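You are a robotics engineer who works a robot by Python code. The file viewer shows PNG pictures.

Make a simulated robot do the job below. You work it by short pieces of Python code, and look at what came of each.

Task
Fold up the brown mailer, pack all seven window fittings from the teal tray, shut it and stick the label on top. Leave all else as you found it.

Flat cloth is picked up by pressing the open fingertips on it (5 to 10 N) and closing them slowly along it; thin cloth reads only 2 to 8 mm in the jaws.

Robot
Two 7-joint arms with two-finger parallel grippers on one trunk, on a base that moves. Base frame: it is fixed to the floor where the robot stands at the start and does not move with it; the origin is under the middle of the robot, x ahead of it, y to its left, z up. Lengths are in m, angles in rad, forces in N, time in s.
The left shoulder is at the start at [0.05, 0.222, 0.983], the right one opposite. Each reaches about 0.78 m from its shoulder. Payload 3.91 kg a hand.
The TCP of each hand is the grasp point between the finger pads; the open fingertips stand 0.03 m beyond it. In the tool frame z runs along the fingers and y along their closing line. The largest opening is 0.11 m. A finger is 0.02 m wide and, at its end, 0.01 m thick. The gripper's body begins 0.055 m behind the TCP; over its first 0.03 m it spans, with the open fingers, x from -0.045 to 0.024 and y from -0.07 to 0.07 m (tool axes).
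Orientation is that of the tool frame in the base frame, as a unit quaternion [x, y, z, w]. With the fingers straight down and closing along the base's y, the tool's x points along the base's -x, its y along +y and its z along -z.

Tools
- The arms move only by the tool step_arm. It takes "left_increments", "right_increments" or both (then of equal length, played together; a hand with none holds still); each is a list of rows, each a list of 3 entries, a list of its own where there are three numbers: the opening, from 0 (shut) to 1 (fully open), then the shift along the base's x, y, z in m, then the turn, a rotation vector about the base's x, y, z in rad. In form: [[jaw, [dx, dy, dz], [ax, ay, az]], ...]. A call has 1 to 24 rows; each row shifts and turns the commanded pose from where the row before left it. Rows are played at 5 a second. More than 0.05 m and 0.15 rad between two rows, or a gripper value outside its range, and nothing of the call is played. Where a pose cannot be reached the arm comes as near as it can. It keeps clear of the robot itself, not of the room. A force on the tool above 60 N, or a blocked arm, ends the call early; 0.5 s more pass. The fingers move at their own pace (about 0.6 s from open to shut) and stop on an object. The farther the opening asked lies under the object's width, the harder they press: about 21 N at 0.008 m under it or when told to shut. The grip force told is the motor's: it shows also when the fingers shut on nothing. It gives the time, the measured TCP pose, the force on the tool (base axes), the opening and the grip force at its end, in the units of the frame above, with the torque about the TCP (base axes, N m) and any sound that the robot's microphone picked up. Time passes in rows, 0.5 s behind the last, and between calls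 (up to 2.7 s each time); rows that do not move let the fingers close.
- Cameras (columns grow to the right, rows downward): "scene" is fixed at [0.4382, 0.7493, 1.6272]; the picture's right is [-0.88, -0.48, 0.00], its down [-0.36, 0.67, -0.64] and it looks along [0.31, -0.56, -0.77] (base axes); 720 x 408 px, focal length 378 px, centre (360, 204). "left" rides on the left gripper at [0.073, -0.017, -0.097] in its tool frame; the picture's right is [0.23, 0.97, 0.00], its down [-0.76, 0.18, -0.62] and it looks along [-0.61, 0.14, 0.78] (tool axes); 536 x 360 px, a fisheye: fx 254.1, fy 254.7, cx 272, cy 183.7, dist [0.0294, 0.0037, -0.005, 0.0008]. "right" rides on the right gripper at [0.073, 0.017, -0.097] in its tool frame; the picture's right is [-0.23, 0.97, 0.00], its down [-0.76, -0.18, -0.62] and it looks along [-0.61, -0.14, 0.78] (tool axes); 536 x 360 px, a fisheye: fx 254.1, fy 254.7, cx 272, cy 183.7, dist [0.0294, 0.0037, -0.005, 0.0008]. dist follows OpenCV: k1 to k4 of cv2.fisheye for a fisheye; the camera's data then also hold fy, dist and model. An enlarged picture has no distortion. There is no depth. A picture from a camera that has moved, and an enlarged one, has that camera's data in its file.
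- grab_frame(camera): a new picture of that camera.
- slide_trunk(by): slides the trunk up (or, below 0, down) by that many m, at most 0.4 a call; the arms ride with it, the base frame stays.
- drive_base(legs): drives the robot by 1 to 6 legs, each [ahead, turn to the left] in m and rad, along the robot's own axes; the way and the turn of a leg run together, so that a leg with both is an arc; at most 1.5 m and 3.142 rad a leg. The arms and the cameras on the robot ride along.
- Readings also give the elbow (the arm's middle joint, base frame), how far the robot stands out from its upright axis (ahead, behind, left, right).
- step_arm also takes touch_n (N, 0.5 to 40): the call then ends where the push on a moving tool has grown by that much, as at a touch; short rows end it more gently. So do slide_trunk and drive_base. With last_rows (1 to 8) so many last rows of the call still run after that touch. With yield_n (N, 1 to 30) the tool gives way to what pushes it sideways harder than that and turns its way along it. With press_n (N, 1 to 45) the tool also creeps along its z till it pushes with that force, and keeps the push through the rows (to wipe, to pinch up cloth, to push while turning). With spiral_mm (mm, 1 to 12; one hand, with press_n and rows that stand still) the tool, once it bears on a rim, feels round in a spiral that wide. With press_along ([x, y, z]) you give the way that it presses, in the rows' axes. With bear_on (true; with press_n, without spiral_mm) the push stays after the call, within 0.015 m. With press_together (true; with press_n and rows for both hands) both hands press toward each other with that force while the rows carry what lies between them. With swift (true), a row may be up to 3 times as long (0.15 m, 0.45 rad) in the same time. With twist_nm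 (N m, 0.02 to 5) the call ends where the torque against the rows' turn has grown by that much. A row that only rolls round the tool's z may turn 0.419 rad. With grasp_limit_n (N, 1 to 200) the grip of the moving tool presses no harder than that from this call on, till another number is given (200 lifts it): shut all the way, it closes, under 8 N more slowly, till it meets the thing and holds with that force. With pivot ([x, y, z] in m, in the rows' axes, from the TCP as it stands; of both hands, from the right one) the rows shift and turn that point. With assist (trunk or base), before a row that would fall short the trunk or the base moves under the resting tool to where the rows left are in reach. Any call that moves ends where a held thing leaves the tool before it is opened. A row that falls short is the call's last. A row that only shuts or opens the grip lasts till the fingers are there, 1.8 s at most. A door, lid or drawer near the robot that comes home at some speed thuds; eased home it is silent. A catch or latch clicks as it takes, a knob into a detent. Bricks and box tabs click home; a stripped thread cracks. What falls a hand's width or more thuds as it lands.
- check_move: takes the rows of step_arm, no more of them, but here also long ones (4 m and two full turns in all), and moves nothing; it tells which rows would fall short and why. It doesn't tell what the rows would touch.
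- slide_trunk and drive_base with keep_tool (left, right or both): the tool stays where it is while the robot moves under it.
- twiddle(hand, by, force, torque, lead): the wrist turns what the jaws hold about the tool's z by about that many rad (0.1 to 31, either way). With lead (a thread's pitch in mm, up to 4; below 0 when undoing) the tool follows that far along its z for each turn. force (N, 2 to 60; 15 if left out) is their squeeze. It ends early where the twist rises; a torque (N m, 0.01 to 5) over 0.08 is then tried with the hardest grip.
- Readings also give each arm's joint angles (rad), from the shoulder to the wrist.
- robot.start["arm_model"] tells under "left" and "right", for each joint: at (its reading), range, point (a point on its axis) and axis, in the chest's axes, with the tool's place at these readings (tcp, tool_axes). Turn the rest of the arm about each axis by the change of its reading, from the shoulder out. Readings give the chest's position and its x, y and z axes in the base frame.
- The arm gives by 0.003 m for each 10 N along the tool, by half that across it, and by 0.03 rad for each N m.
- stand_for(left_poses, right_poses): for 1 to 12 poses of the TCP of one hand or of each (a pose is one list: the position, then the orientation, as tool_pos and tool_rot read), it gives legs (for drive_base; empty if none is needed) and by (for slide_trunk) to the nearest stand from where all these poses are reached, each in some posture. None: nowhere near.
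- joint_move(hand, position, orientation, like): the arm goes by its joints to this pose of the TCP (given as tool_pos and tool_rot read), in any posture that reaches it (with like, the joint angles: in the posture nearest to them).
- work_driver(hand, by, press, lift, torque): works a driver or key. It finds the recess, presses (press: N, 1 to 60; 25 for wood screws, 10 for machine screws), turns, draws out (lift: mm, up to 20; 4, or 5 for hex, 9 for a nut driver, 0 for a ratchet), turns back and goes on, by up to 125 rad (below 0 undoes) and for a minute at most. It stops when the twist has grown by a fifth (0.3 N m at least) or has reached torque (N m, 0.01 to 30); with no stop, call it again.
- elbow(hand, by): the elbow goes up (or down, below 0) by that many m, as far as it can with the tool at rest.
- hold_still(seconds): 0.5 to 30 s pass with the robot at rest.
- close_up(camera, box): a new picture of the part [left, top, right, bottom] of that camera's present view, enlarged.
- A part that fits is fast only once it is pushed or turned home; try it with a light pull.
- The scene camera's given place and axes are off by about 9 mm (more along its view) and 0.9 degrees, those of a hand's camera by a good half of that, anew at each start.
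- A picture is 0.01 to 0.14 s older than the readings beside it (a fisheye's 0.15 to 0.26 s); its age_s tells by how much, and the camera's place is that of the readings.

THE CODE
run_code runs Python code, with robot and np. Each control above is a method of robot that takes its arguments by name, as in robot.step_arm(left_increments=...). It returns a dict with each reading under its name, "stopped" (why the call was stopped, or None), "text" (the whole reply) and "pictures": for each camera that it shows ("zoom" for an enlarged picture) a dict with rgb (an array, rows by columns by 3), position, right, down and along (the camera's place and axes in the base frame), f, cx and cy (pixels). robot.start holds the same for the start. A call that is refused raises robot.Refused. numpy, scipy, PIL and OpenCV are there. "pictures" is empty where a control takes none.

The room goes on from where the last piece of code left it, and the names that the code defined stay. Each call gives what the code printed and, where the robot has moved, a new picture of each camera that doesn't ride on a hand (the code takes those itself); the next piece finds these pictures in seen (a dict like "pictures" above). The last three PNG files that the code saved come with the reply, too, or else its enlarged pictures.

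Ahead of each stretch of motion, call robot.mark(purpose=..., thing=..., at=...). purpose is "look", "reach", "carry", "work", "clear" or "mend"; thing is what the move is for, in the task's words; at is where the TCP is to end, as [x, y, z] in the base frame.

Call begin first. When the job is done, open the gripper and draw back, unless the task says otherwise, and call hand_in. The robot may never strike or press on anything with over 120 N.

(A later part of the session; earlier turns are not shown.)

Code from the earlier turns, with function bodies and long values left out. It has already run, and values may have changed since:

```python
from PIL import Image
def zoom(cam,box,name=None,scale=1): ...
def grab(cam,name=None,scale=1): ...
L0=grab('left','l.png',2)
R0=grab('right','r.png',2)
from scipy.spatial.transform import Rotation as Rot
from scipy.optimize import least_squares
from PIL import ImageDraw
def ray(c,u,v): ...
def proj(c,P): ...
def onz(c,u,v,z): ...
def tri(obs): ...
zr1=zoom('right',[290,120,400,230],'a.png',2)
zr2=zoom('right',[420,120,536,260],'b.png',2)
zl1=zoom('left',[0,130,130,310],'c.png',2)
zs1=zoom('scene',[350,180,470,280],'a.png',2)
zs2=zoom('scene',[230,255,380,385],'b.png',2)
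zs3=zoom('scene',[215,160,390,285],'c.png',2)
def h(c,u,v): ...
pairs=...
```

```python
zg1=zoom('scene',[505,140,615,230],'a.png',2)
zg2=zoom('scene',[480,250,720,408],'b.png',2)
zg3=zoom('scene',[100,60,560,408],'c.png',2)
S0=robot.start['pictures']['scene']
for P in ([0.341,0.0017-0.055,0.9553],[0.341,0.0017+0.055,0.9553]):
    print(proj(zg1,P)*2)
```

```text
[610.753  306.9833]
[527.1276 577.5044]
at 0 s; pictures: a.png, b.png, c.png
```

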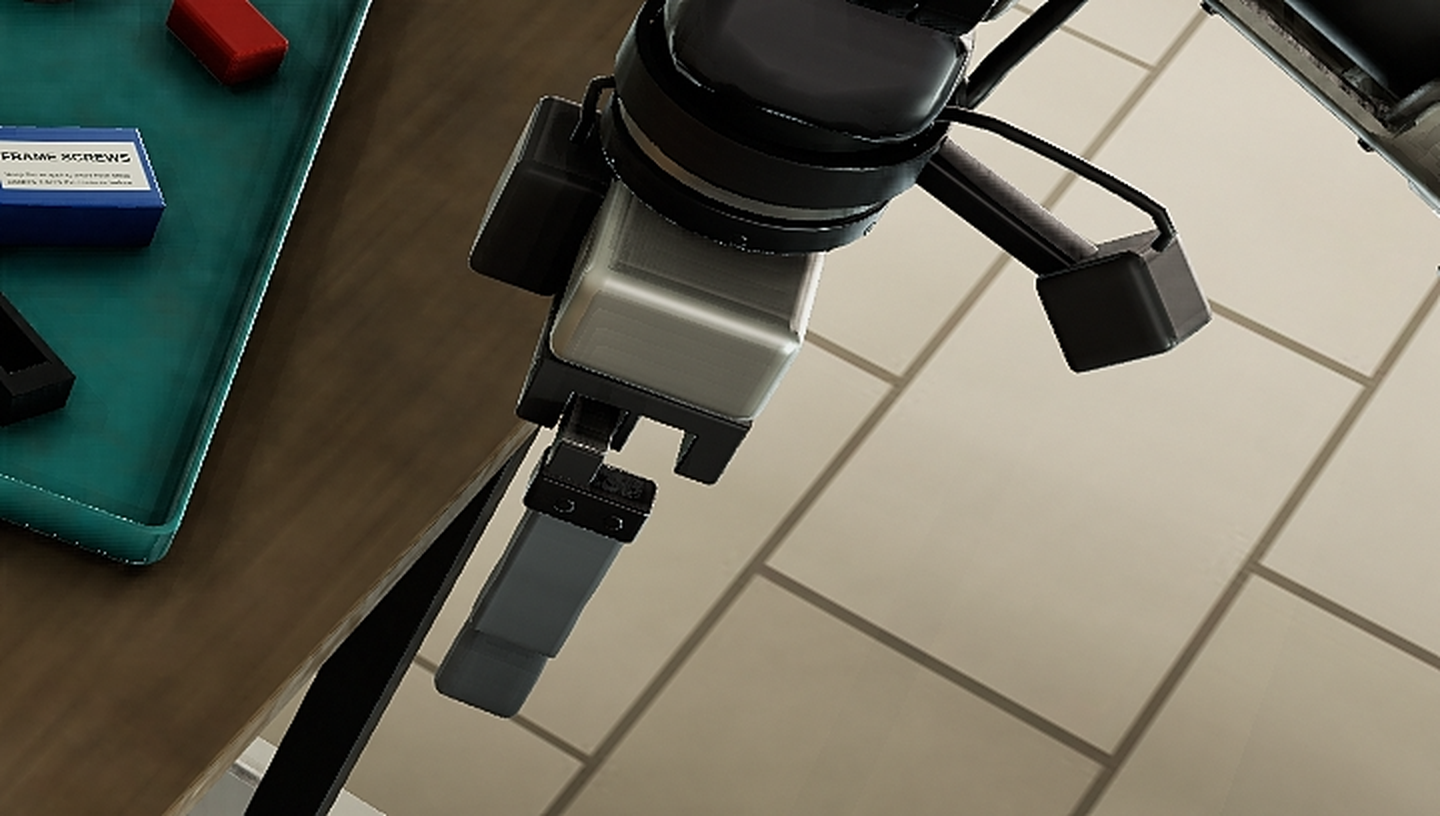

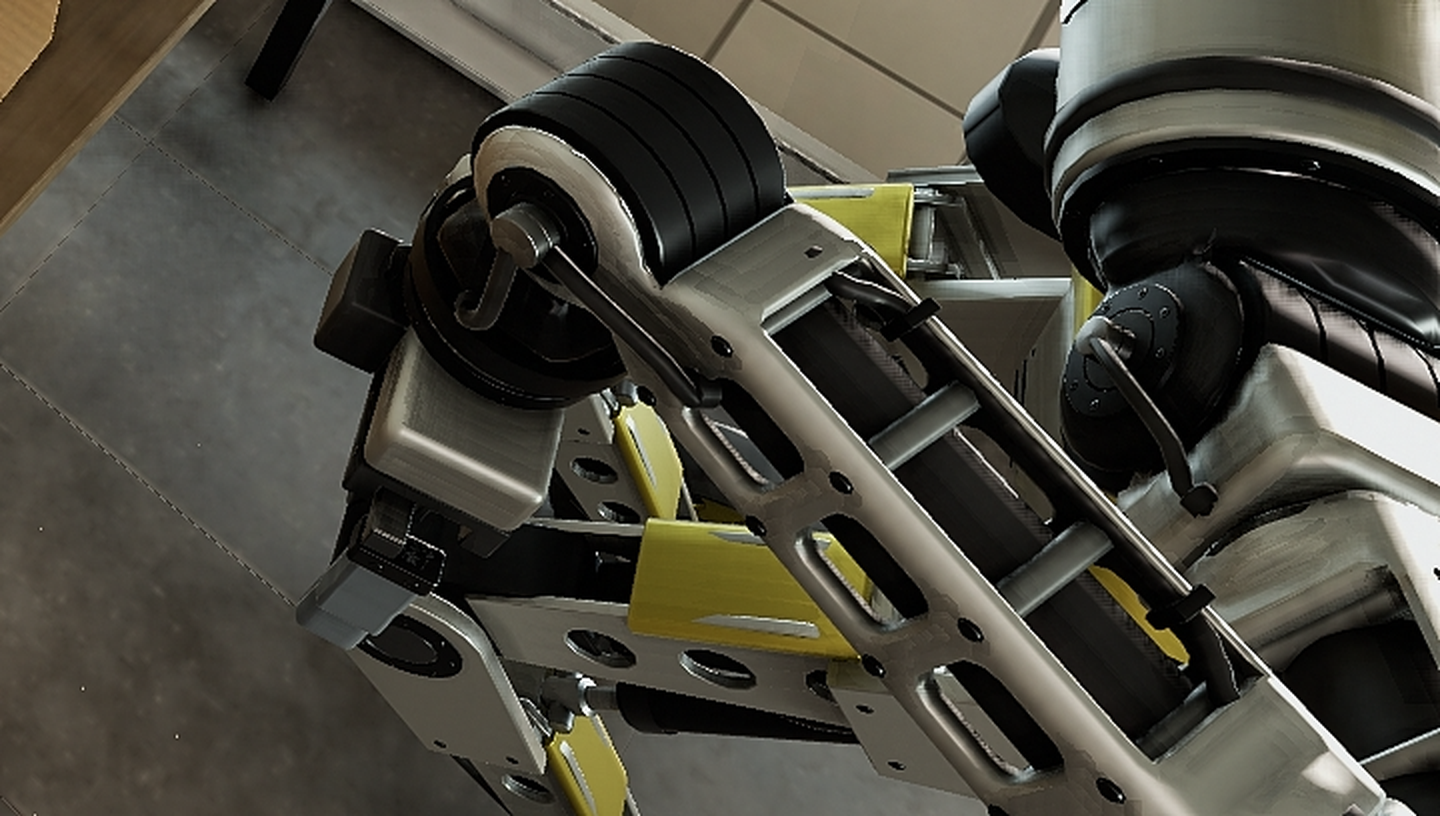

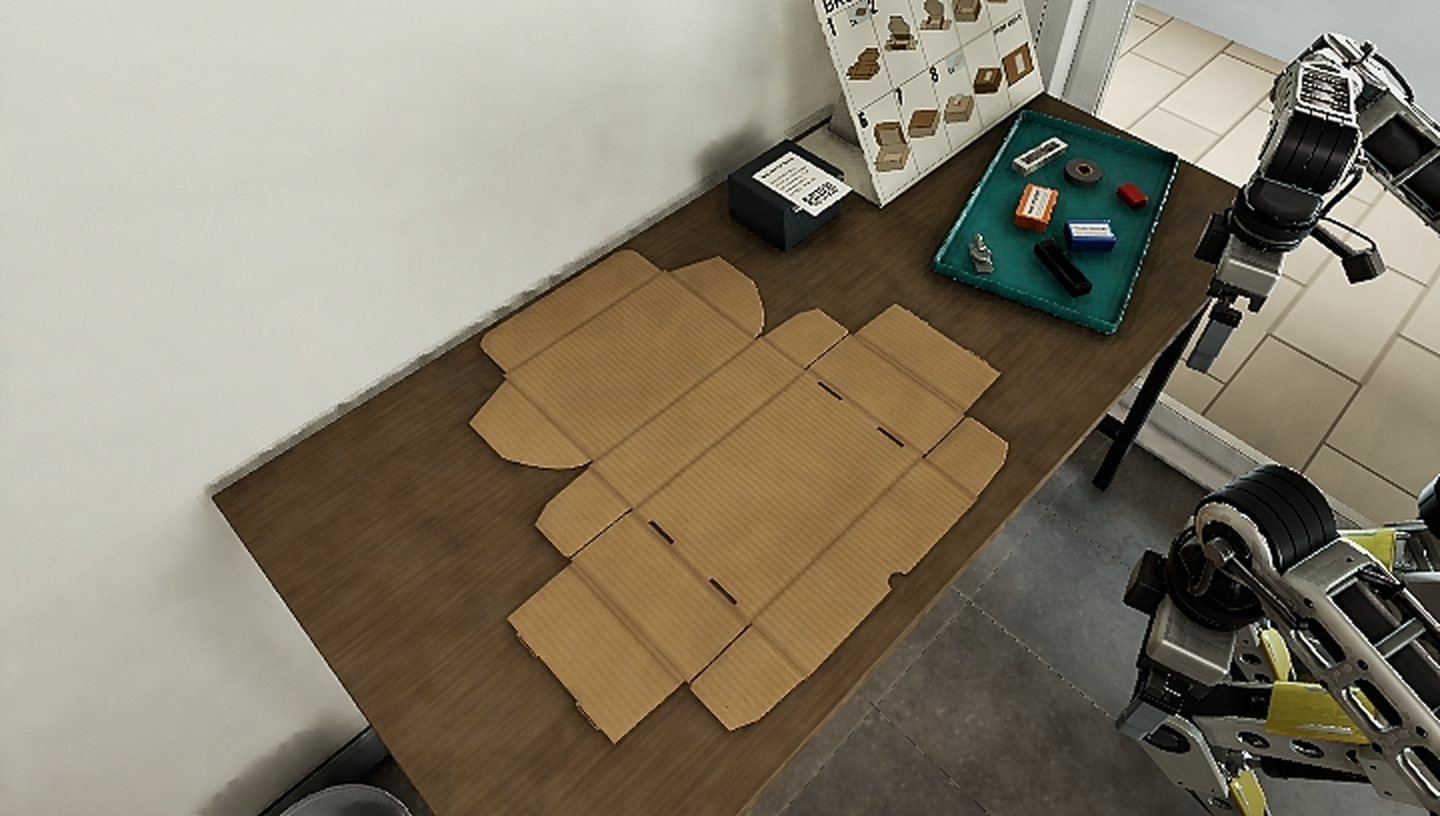

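```python
st=robot.start
def TR(st,hand): return np.array(st[hand+'_tool_pos']),Rot.from_quat(st[hand+'_tool_rot']).as_matrix()
def overlay(c,segs,name,scale=2,col=(255,0,0)):
    im=Image.fromarray(c['rgb']); im=im.resize((int(im.width*scale),int(im.height*scale)),Image.LANCZOS); d=ImageDraw.Draw(im)
    for s in segs:
        pts=[tuple(proj(c,P)*scale) for P in s]
        if len(pts)==1: d.ellipse([pts[0][0]-3,pts[0][1]-3,pts[0][0]+3,pts[0][1]+3],outline=col)
        else: d.line(pts,fill=col,width=1)
    im.save(name); return im
def fsegs(st,hand):
    p,R=TR(st,hand); g=st[hand+'_finger_gap']/2; S=[]
    for s in (1,-1):
        for y in (g,g+0.01):
            S.append([p+R@np.array(q) for q in ([0.01,s*y,-0.01],[0.01,s*y,0.03],[-0.01,s*y,0.03],[-0.01,s*y,-0.01])])
    return S
zf={}
ims=[]
for hand,boxes in (('right',[[130,130,230,230],[350,95,450,195]]),('left',[[115,100,215,200],[340,135,440,235]])):
    for i,b in enumerate(boxes):
        z=zoom(hand,b); zf[hand,i]=z
        ims.append(overlay(z,fsegs(st,hand),'t.png',1.5))
def tile(ims,name,cols=2):
    w=max(i.width for i in ims); hh=max(i.height for i in ims); rows=(len(ims)+cols-1)//cols
    T=Image.new('RGB',(w*cols,hh*rows))
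    for k,i in enumerate(ims): T.paste(i,((k%cols)*w,(k//cols)*hh))
    T.save(name)
tile(ims[:2],'a.png'); tile(ims[2:],'b.png')
overlay(zg1,fsegs(st,'right'),'c.png');
```

```text
at 0 s; pictures: a.png, b.png, c.png
```

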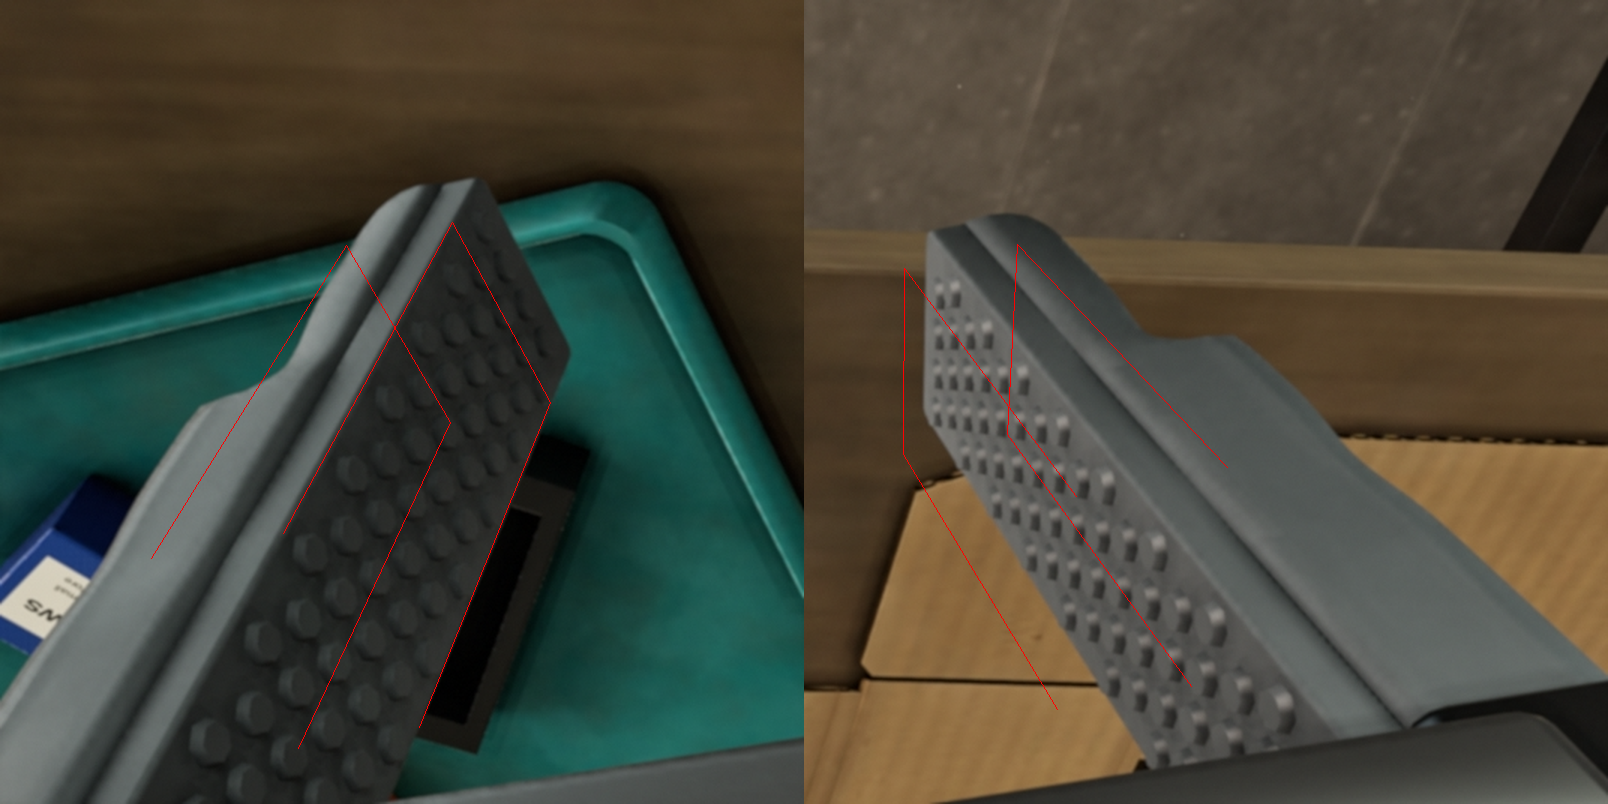

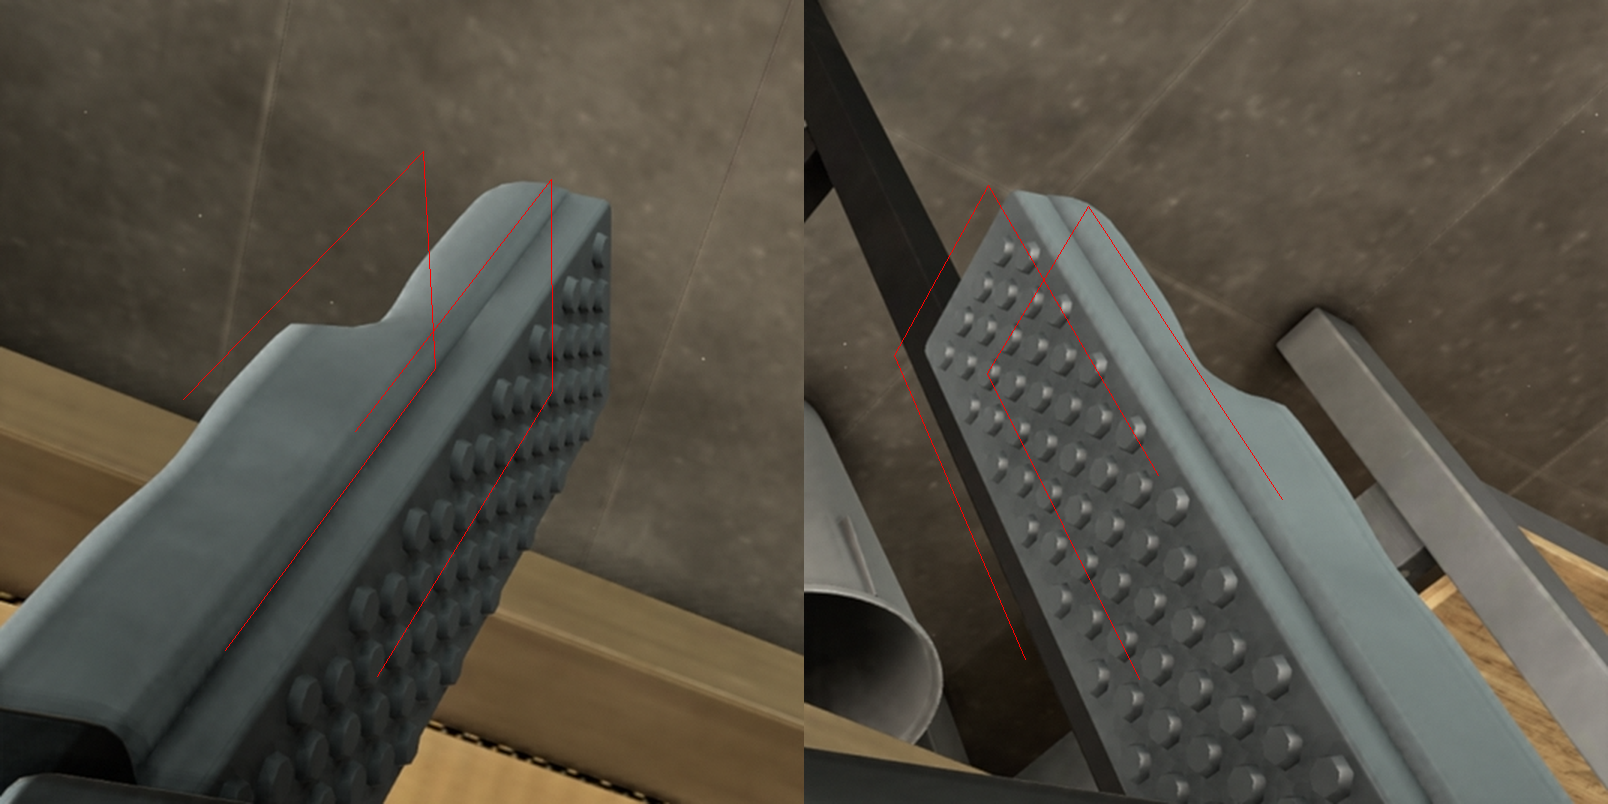

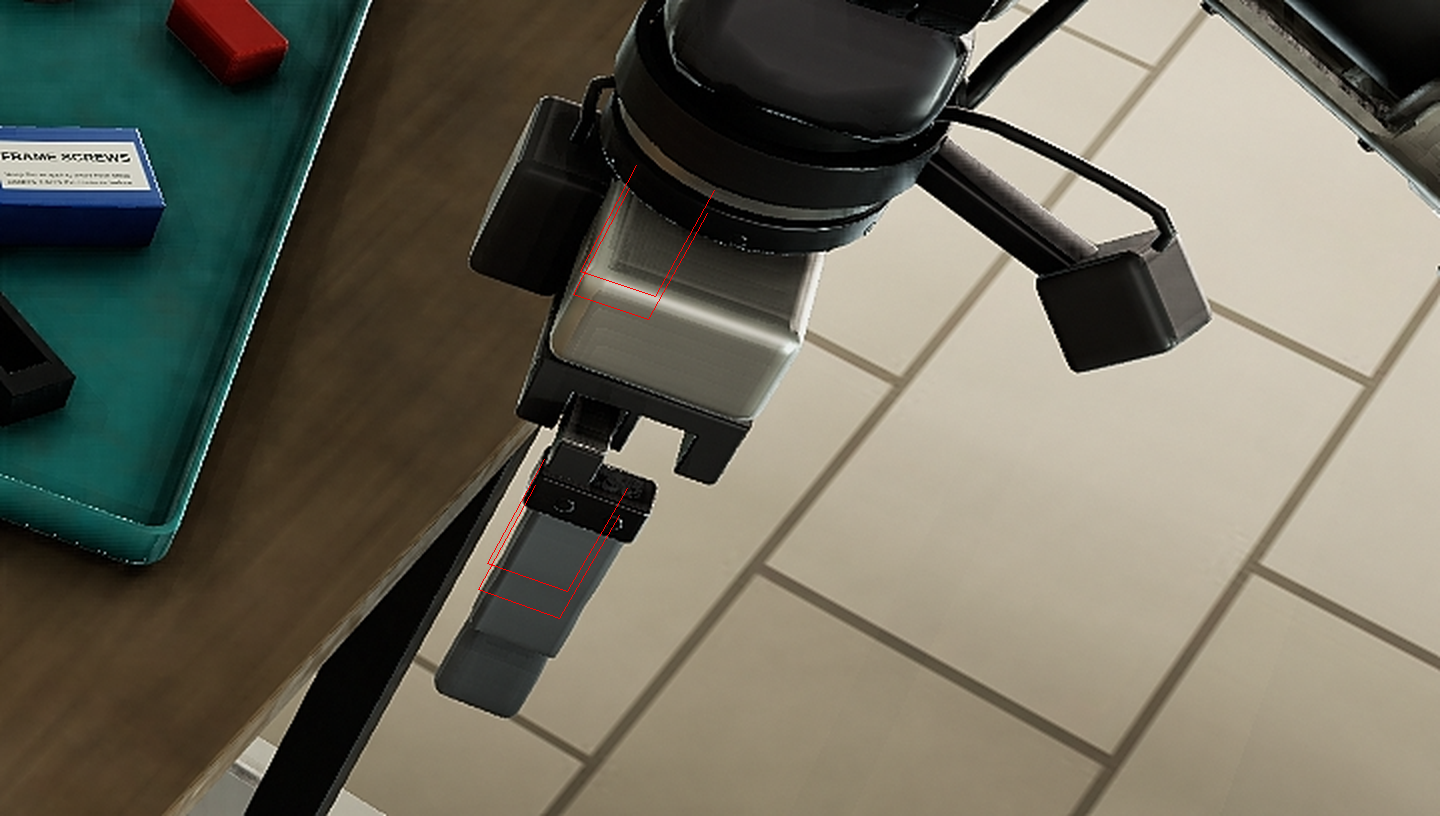

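```python
CAL={'scene':np.zeros(6),'left':np.zeros(6),'right':np.zeros(6)}
def cor(c,cam,cal=None):
    x=(CAL if cal is None else cal)[cam]
    M=np.array([c['right'],c['down'],c['along']]).T
    U,_,Vt=np.linalg.svd(M); M=U@Vt
    M2=M@Rot.from_rotvec(x[3:]).as_matrix()
    d=dict(c); d['position']=np.array(c['position'])+M@x[:3]; d['right'],d['down'],d['along']=M2.T
    return d
OBS=[]  # (cam, pic, u, v, key or known point, sigma_m)
def addk(cam,c,u,v,P,s=0.0007): OBS.append((cam,c,u,v,np.array(P),s))
def addp(cam,c,u,v,key,s=0.0008): OBS.append((cam,c,u,v,key,s))
def tp(st,hand,q): p,R=TR(st,hand); return p+R@np.array(q)
g=0.0555
addk('right',zf['right',0],478/1.5,178/1.5,tp(st,'right',[.01,-g,.03]))
addk('right',zf['right',0],570/1.5,353/1.5,tp(st,'right',[-.01,-g,.03]))
addk('right',zf['right',1],125/1.5,233/1.5,tp(st,'right',[.01,g,.03]))
addk('right',zf['right',1],121/1.5,415/1.5,tp(st,'right',[-.01,g,.03]))
addk('left',zf['left',0],611/1.5,202/1.5,tp(st,'left',[.01,-g,.03]))
addk('left',zf['left',0],609/1.5,402/1.5,tp(st,'left',[-.01,-g,.03]))
addk('left',zf['left',1],210/1.5,190/1.5,tp(st,'left',[.01,g,.03]))
addk('left',zf['left',1],121/1.5,349/1.5,tp(st,'left',[-.01,g,.03]))
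addk('scene',zg1,474/2,706/2,tp(st,'right',[0,0.064,.029]),0.0012)
addk('scene',zg2,321/2,637/2,tp(st,'left',[0,0.064,.029]),0.0012)
cams={id(zr1):'right',id(zr2):'right',id(zl1):'left',id(zs1):'scene',id(zs2):'scene',id(zs3):'scene'}
for k,v in pairs.items():
    for c,u,w in v: addp(cams[id(c)],c,u,w,k,0.002 if c is zl1 else 0.001)
PLANE=set(pairs.keys())
def bundle(zprior=None,verbose=True):
    keys=sorted({o[4] for o in OBS if isinstance(o[4],str)})
    P0=[tri([(cor(o[1],o[0]),o[2],o[3]) for o in OBS if isinstance(o[4],str) and o[4]==k])[0] for k in keys]
    x0=np.concatenate([CAL['scene'],CAL['left'],CAL['right'],[0.765],np.ravel(P0)])
    def unpack(x): return {'scene':x[:6],'left':x[6:12],'right':x[12:18]},x[18],dict(zip(keys,x[19:].reshape(-1,3)))
    def res(x,raw=False):
        cal,zt,P=unpack(x); r=[]; rr=[]
        for cam,c,u,v,k,s in OBS:
            cc=cor(c,cam,cal); o,d=ray(cc,u,v); Q=P[k] if isinstance(k,str) else k
            e=np.cross(Q-o,d); r+=list(e/s); rr.append(np.linalg.norm(e))
        if raw: return rr
        for k in keys:
            if k in PLANE: r.append((P[k][2]-zt)/0.0015)
        r+=list(cal['scene']/np.array([.008,.008,.014,.014,.014,.014]))
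        for hh in('left','right'): r+=list(cal[hh]/np.array([.004,.004,.006,.008,.008,.008]))
        if zprior: r.append((zt-zprior)/0.0005)
        return np.array(r)
    s=least_squares(res,x0,x_scale=0.01); cal,zt,P=unpack(s.x)
    cov=np.linalg.inv(s.jac.T@s.jac); sd=np.sqrt(np.diag(cov))
    CAL.update(cal)
    if verbose:
        print(cal,'zt',zt,sd[18],'cost',s.cost); print('res mm',np.round(np.array(res(s.x,True))*1000,1))
    return zt,P,dict(zip(keys,sd[19:].reshape(-1,3)))
zt,P,SD=bundle()
for k in P: print(k,P[k],SD[k])
```

```text
{'scene': array([ 0.007 , -0.0076,  0.0075,  0.0125,  0.0078, -0.0221]), 'left': array([-0.0032,  0.0002, -0.0048,  0.0012, -0.0048,  0.0067]), 'right': array([-0.002 ,  0.0037, -0.0017, -0.003 , -0.    , -0.0042])} zt 0.7812377147732337 0.002000789939670971 cost 6.266960331962315
res mm [0.2 0.4 0.3 0.2 0.3 0.1 0.2 0.5 0.2 0.6 0.2 0.1 0.3 0.1 0.1 0.6 0.1 0.1 0.2 0.1 0.2 0.2 0.2 0.2 0.4 0.4 0.3 0.2 0.2 0.1 0.2 0.2]
Lear1 [0.5939 0.5344 0.7813] [0.0026 0.0023 0.0022]
Lear2 [0.576  0.5136 0.7807] [0.0025 0.0022 0.0022]
Lwall_b [0.8384 0.5522 0.7815] [0.0042 0.0027 0.0026]
Lwall_f [0.6781 0.5941 0.7814] [0.0032 0.0026 0.0024]
Rear_front [0.4803 0.1093 0.7812] [0.0016 0.0011 0.002 ]
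Rear_in [0.5312 0.0957 0.7814] [0.0019 0.0012 0.002 ]
Rwall_front [0.5236 0.0159 0.7809] [0.0019 0.0013 0.0021]
baseFL [0.6279 0.4382 0.7815] [0.0025 0.002  0.0022]
nl [0.5226 0.3371 0.7809] [0.0019 0.0016 0.002 ]
nr [0.5162 0.3149 0.7816] [0.0018 0.0015 0.0019]
at 0 s; pictures: none, as the robot has not moved
```

```python
ZB=0.7812
def S(c,u,v,z=None,sc=2,cam='scene'): return onz(cor(c,cam),u/sc,v/sc,ZB if z is None else z)
pts={
'bFR':S(zs1,773,613),'bBR':S(zs1,365,307),'bFL':S(zs2,960,446),'bBL':S(zs2,641,139),
'Rw_outF':S(zs1,1044,321),'Rw_outB':S(zs1,678,76),'Rw_c2F':S(zs1,913,459),'Rw_c1F':S(zs1,921,468),'Rw_c1B':S(zs1,517,183),'Rw_c2B':S(zs1,528,189),
'Rtab1a':S(zs1,724,100),'Rtab1b':S(zs1,791,145),'Rtab2a':S(zs1,932,237),'Rtab2b':S(zs1,1001,284),
'Rslot1a':S(zs1,406,355),'Rslot1a2':S(zs1,414,348),'Rslot1b':S(zs1,485,416),'Rslot2a':S(zs1,614,514),'Rslot2b':S(zs1,700,578),'Rslot2b2':S(zs1,708,571),
'earFR1':S(zs1,941,472),'earFR2':S(zs1,1070,565),'earFR3':S(zs1,1056,632),'earFR4':S(zs1,959,754),'fwR':S(zs1,961,759),
'earBR1':S(zs1,511,171),'earBR2':S(zs1,406,95),'earBR3':S(zs1,337,113),'earBR4':S(zs1,216,192),'lidBR':S(zs1,192,199),
'Lw_outF':S(zs2,594,766),'Lw_outB':S(zs2,306,432),'Lw_c1F':S(zs2,791,604),'Lw_c2F':S(zs2,782,596),'Lw_c1B':S(zs2,477,272),
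'Lslot1a':S(zs2,694,168),'Lslot1b':S(zs2,747,234),'Lslot2a':S(zs2,856,323),'Lslot2b':S(zs2,915,396),
'earFL2':S(zs2,901,733),'earFL3':S(zs2,977,705),'fwL':S(zs2,1112,592),'earBL2':S(zs2,381,181),'earBL3':S(zs2,415,123),'earBL4':S(zs2,526,26),
'nl':S(zs2,1335,354),'nr':S(zs2,1375,313),'nb':S(zs2,1335,316),
'lidBL':S(zs3,544,632),'lidBR2':S(zs3,999,290),'lidTL':S(zs3,297,393),'lidTR':S(zs3,745,99),
'dustL0':S(zs3,303,402),'dustL1':S(zs3,200,525),'dustL2':S(zs3,294,622),'dustL3':S(zs3,370,643),'dustL4':S(zs3,450,652),'dustL5':S(zs3,510,644),
'dustR0':S(zs3,757,105),'dustR1':S(zs3,895,61),'dustR2':S(zs3,992,131),'dustR3':S(zs3,1021,230),
'tuckL0':S(zs3,305,385),'tuckL1':S(zs3,235,312),'tuckL2':S(zs3,255,272),'tuckR2':S(zs3,612,49),'tuckR1':S(zs3,668,50),'tuckR0':S(zs3,738,102),
}
C0=np.mean([pts[k] for k in('bFR','bBR','bFL','bBL')],0)
ey=(pts['Lw_outF']+pts['Lw_outB']-pts['Rw_outF']-pts['Rw_outB']); ey/=np.linalg.norm(ey); ex=np.array([ey[1],-ey[0],0])
yaw0=np.arctan2(ex[1],ex[0]); print(C0,yaw0,np.degrees(yaw0))
def loc(P): d=P-C0; return np.array([d@ex,d@ey,P[2]])
for k,v in pts.items(): print(k,np.round(loc(v)*1000,1))
print('table')
for nm,(u,v) in dict(BL=(212,497),FR=(1238,187),BR=(1042,92),F1=(742,812),F2=(1100,415),L1=(435,812),B2=(760,155)).items():
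    Q=S(zg3,u,v,0.778); print(nm,Q,np.round(loc(Q)*1000))
for nm,(u,v) in dict(trayBL=(934,268),trayFL=(1116,328),trayFR=(1178,155),trayBR=(1023,112)).items():
    Q=S(zg3,u,v,0.798); print(nm,Q,np.round(loc(Q)*1000))
for nm,(u,v) in dict(dispFL=(784,250),dispBL=(731,215),dispFR=(838,212),cardFL=(882,207),cardFR=(1042,93)).items():
    Q=S(zg3,u,v,0.778); print(nm,Q,np.round(loc(Q)*1000))
```

```text
[0.6808 0.2839 0.7812] -0.2610805753013022 -14.958815077612096
bFR [ -90.6 -136.4  781.2]
bBR [  90.6 -135.   781.2]
bFL [-91.1 135.3 781.2]
bBL [ 91.1 136.2 781.2]
Rw_outF [ -82.7 -299.2  781.2]
Rw_outB [  83.6 -298.6  781.2]
Rw_c2F [ -85.9 -218.4  781.2]
Rw_c1F [ -90.1 -217.3  781.2]
Rw_c1B [  91.1 -215.9  781.2]
Rw_c2B [  86.3 -216.6  781.2]
Rtab1a [  63.6 -301.3  781.2]
Rtab1b [  31.9 -301.3  781.2]
Rtab2a [ -31.6 -302.4  781.2]
Rtab2b [ -62.  -302.2  781.2]
Rslot1a [  66.  -129.6  781.2]
Rslot1a2 [  66.1 -133.8  781.2]
Rslot1b [  29.  -129.4  781.2]
Rslot2a [ -28.6 -129.6  781.2]
Rslot2b [ -65.1 -130.2  781.2]
Rslot2b2 [ -65.2 -134.1  781.2]
earFR1 [ -95.9 -220.7  781.2]
earFR2 [-148.7 -220.4  781.2]
earFR3 [-160.5 -195.6  781.2]
earFR4 [-165.  -136.5  781.2]
fwR [-166.5 -135.5  781.2]
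earBR1 [  96.5 -218.7  781.2]
earBR2 [ 149.1 -219.1  781.2]
earBR3 [ 161.  -194.4  781.2]
earBR4 [ 165.3 -135.6  781.2]
lidBR [ 169.  -127.1  781.2]
Lw_outF [-82.8 298.9 781.2]
Lw_outB [ 83.7 299.7 781.2]
Lw_c1F [-89.7 216.9 781.2]
Lw_c2F [-85.4 217.2 781.2]
Lw_c1B [ 90.8 217.2 781.2]
Lslot1a [ 66.  129.7 781.2]
Lslot1b [ 29.2 133.9 781.2]
Lslot2a [-28.3 129.3 781.2]
Lslot2b [-65.4 133.6 781.2]
earFL2 [-148.8  219.6  781.2]
earFL3 [-160.7  195.1  781.2]
fwL [-167.4  134.8  781.2]
earBL2 [149.2 220.1 781.2]
earBL3 [161.1 195.2 781.2]
earBL4 [166.1 135.8 781.2]
nl [-166.5   10.7  781.2]
nr [-166.8  -12.9  781.2]
nb [-156.6   -1.2  781.2]
lidBL [169.2 128.8 781.2]
lidBR2 [ 169.  -126.9  781.2]
lidTL [341.5 128.7 781.2]
lidTR [ 341.7 -125.3  781.2]
dustL0 [335.6 129.7 781.2]
dustL1 [311.2 196.4 781.2]
dustL2 [243.9 196.2 781.2]
dustL3 [214.1 180.7 781.2]
dustL4 [188.2 160.8 781.2]
dustL5 [174.3 141.8 781.2]
dustR0 [ 334.6 -126.7  781.2]
dustR1 [ 310.1 -194.3  781.2]
dustR2 [ 242.6 -194.5  781.2]
dustR3 [ 187.8 -159.5  781.2]
tuckL0 [342.8 123.7 781.2]
tuckL1 [399.4 121.8 781.2]
tuckL2 [413.2 102.4 781.2]
tuckR2 [ 413.7 -101.8  781.2]
tuckR1 [ 394.  -120.7  781.2]
tuckR0 [ 342.6 -121.6  781.2]
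table
BL [1.2053 0.6021 0.778 ] [425. 443. 778.]
FR [ 0.3387 -0.5053  0.778 ] [-127. -851.  778.]
BR [ 0.6744 -0.5921  0.778 ] [ 220. -848.  778.]
F1 [0.5496 0.585  0.778 ] [-204.  257.  778.]
F2 [0.3996 0.0138 0.778 ] [-202. -334.  778.]
L1 [0.7792 0.7141 0.778 ] [-16. 441. 778.]
B2 [ 0.9952 -0.2067  0.778 ] [ 430. -393.  778.]
trayBL [ 0.6619 -0.0947  0.798 ] [  80. -371.  798.]
trayFL [ 0.4213 -0.1117  0.798 ] [-149. -449.  798.]
trayFR [ 0.4357 -0.5073  0.798 ] [ -33. -828.  798.]
trayBR [ 0.6772 -0.4918  0.798 ] [ 197. -750.  798.]
dispFL [ 0.8608 -0.0426  0.778 ] [ 258. -269.  778.]
dispBL [ 0.9615 -0.0672  0.778 ] [ 362. -267.  778.]
dispFR [ 0.8322 -0.1505  0.778 ] [ 258. -381.  778.]
cardFL [ 0.782  -0.1925  0.778 ] [ 221. -434.  778.]
cardFR [ 0.6735 -0.5893  0.778 ] [ 218. -846.  778.]
at 0 s; pictures: none, as the robot has not moved
```

```python
zb1=zoom('scene',[480,60,720,408],'a.png',2)
zb2=zoom('right',[100,0,400,100],'b.png',2)
zb3=zoom('left',[100,0,440,100],'c.png',2)
print(onz(cor(R0,'right'),200,5,0.0), onz(cor(R0,'right'),200,5,0.1))
for z in (0.3,0.4,0.5,0.6,0.7,0.78):
    print(z,[np.round(proj(cor(S0,'scene'),[x,0.0,z])) for x in (0,0.1,0.2,0.3)],[np.round(proj(cor(S0,'scene'),[x,0.1,z])) for x in (0,0.1,0.2,0.3)])
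```

```text
[ 0.1669 -0.2574  0.    ] [ 0.1762 -0.2322  0.1   ]
0.3 [array([567., 363.]), array([538., 348.]), array([510., 335.]), array([483., 321.])] [array([562., 390.]), array([531., 374.]), array([502., 359.]), array([474., 345.])]
0.4 [array([581., 352.]), array([549., 337.]), array([519., 323.]), array([490., 309.])] [array([576., 381.]), array([543., 365.]), array([511., 349.]), array([482., 334.])]
0.5 [array([596., 341.]), array([562., 325.]), array([530., 310.]), array([499., 296.])] [array([592., 371.]), array([556., 354.]), array([522., 337.]), array([490., 322.])]
0.6 [array([614., 328.]), array([577., 311.]), array([542., 296.]), array([509., 281.])] [array([610., 359.]), array([571., 341.]), array([534., 324.]), array([500., 307.])]
0.7 [array([634., 312.]), array([593., 295.]), array([555., 279.]), array([520., 264.])] [array([631., 345.]), array([588., 326.]), array([548., 308.]), array([511., 291.])]
0.78 [array([652., 298.]), array([609., 280.]), array([568., 264.]), array([530., 248.])] [array([650., 333.]), array([604., 313.]), array([561., 294.]), array([521., 276.])]
at 0 s; pictures: a.png, b.png, c.png
```

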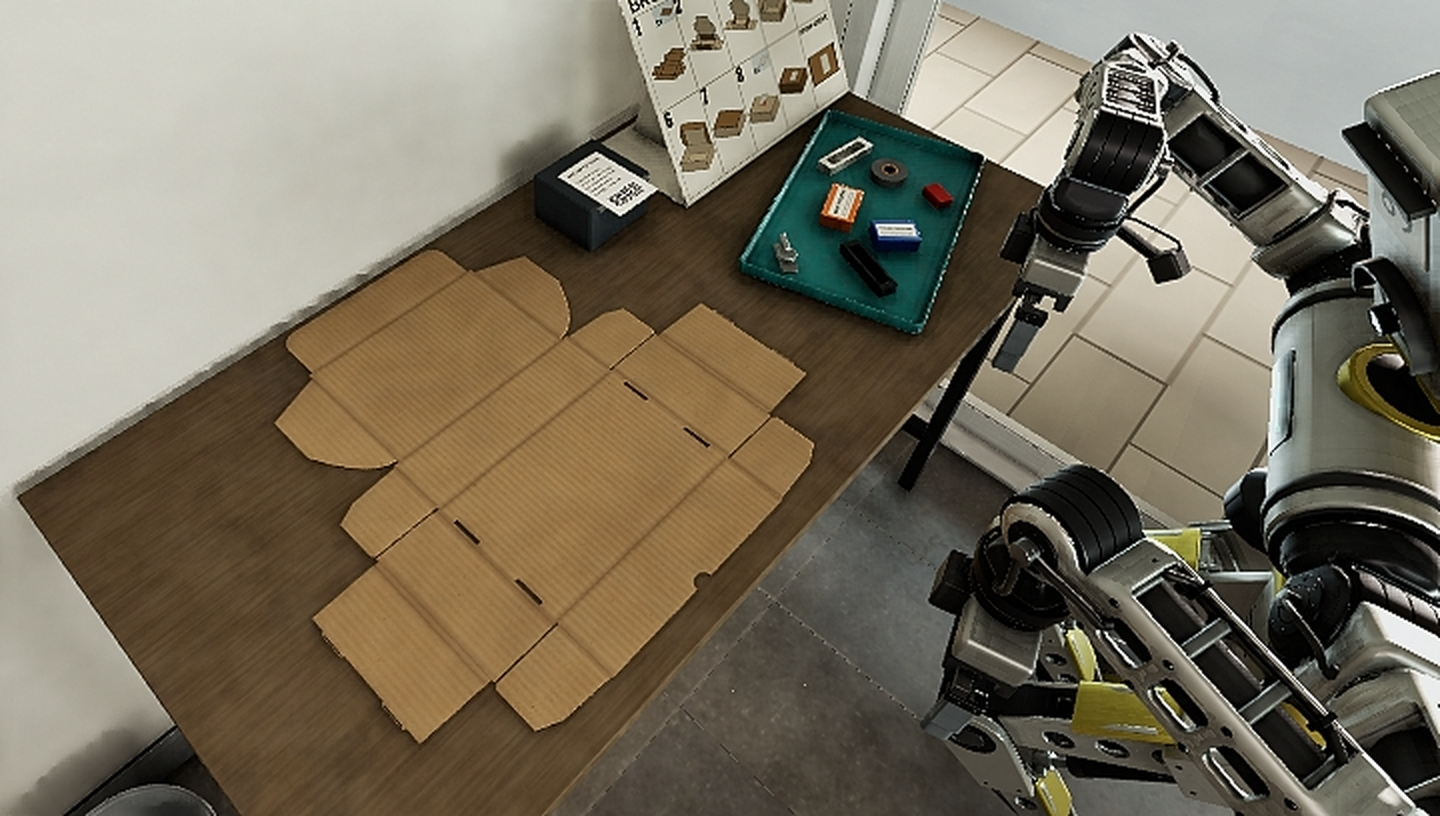

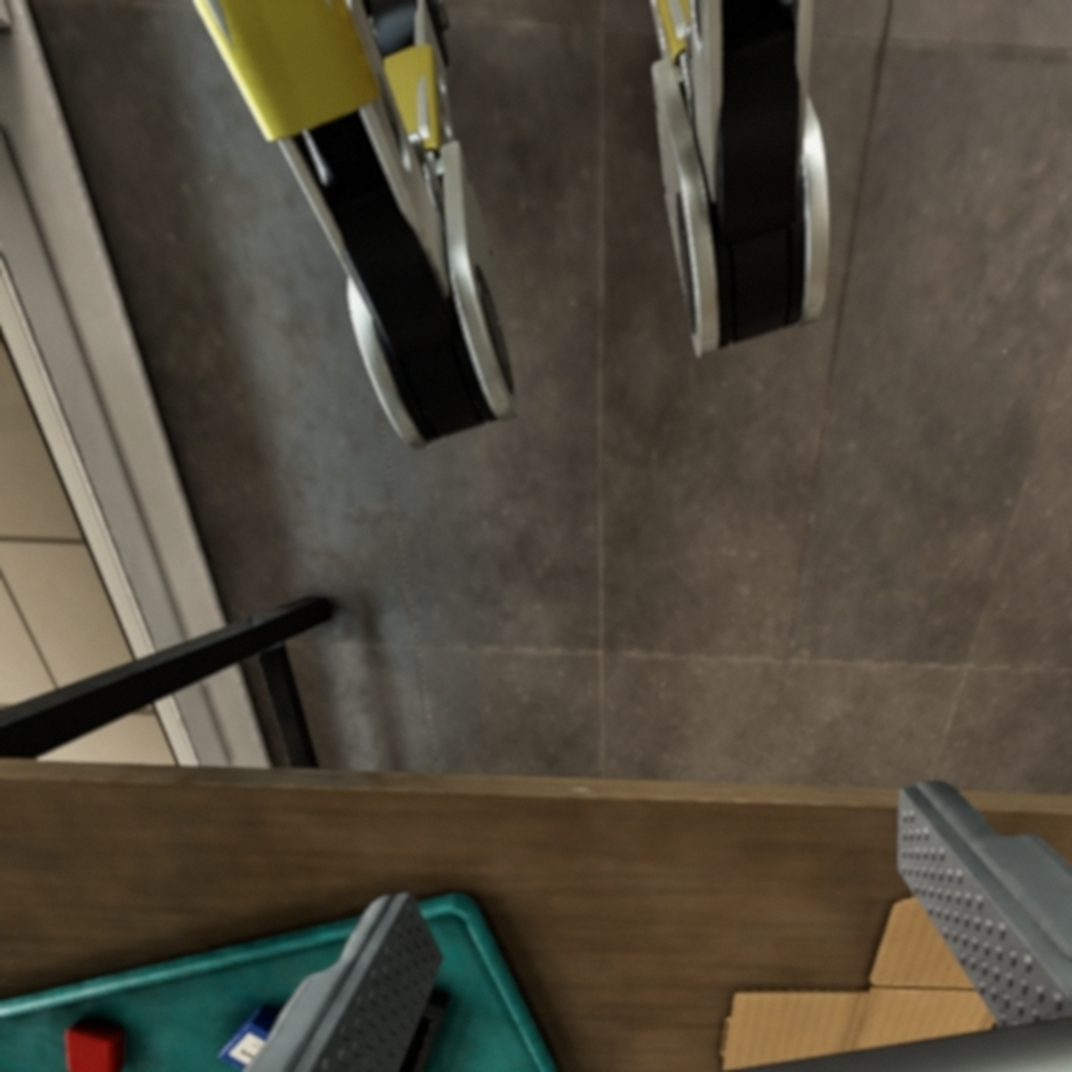

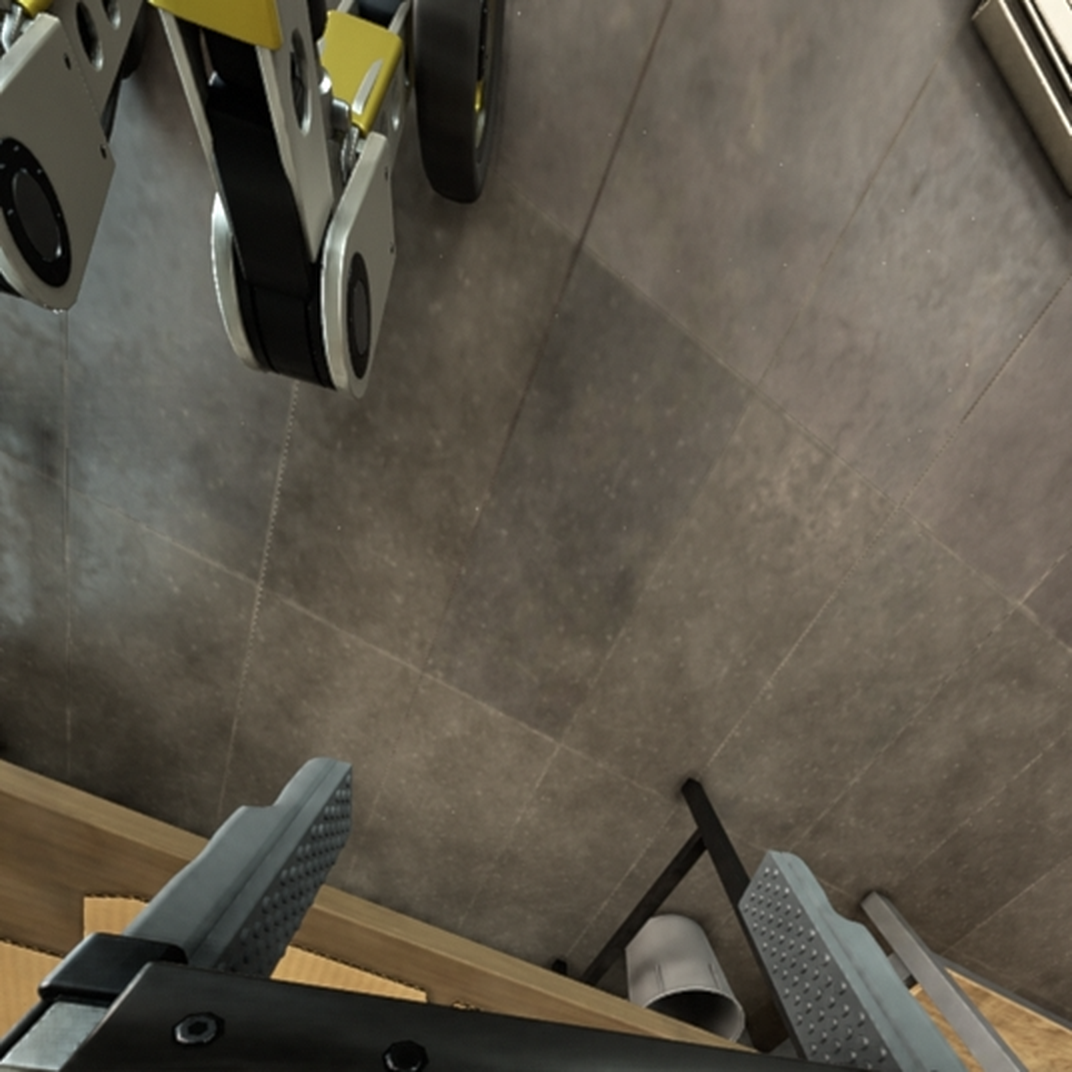

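```python
cl=cor(L0,'left'); cr=cor(R0,'right')
for nm,(u,v) in dict(tableleg=(672,245),tableleg2=(556,408),bin=(660,372),trolleyleg=(815,347),pallet=(985,103),pallet2=(915,5),blue=(1015,250),trolley2=(990,470)).items():
    Q=onz(cl,u/2,v/2,0.0); print(nm,Q,np.round(loc(Q)*1000))
for nm,(u,v) in dict(rleg=(330,110),lleg=(873,147)).items():
    Q=onz(cr,u/2,v/2,0.0); print(nm,Q,np.round(loc(Q)*1000))
print('knee',tri([(cor(zb2,'right'),760/2,335/2),(cor(zb3,'left'),295/2,380/2)]))
print('wheel',S(zb3,465,195,0.12,cam='left'))
AM=robot.start['arm_model']
def fk(hand,q,pts=False):
    m=AM[hand]; R=np.eye(3); t=np.zeros(3); P=[]
    for i in range(7):
        a=np.array(m['axis'][i]); a=a/np.linalg.norm(a); p=np.array(m['point'][i]); P.append(R@p+t)
        Ri=Rot.from_rotvec(a*(q[i]-m['at'][i])).as_matrix()
        t=R@(p-Ri@p)+t; R=R@Ri
    T=R@np.array(m['tcp'])+t; Rt=R@np.array(m['tool_axes']).T
    return (T,Rt,np.array(P)) if pts else (T,Rt)
print(fk('left',st['left_joint angles'],True))
zoom('left',[380,0,536,360],'a.png',2);
```

```text
tableleg [0.6299 0.7253 0.    ] [-163.  413.    0.]
tableleg2 [1.1774 0.5842 0.    ] [402. 418.   0.]
bin [0.9885 0.8277 0.    ] [157. 605.   0.]
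trolleyleg [0.8039 1.2409 0.    ] [-128.  956.    0.]
pallet [0.0072 1.3821 0.    ] [-934.  887.    0.]
pallet2 [-0.0966  1.0741  0.    ] [-955.  563.    0.]
blue [0.3042 1.776  0.    ] [-749. 1344.    0.]
trolley2 [1.1721 2.6119 0.    ] [-126. 2376.    0.]
rleg [ 0.3178 -0.4735  0.    ] [-155. -825.    0.]
lleg [0.6378 0.7246 0.    ] [-155.  415.    0.]
knee (array([0.2119, 0.1187, 0.4114]), [np.float64(0.0004975005744391543), np.float64(0.0004975005744392121)])
wheel [0.0191 0.2013 0.12  ]
(array([ 0.3035,  0.3565, -0.0337]), array([[-1.    , -0.0012, -0.0001],
       [-0.0012,  1.    ,  0.0002],
       [ 0.0001,  0.0002, -1.    ]]), array([[0.05  , 0.1578, 0.    ],
       [0.05  , 0.2222, 0.    ],
       [0.0452, 0.3046, 0.0341],
       [0.0529, 0.4952, 0.1203],
       [0.1388, 0.4611, 0.1386],
       [0.3034, 0.3565, 0.1563],
       [0.3034, 0.3565, 0.1013]]))
at 0 s; pictures: a.png
```

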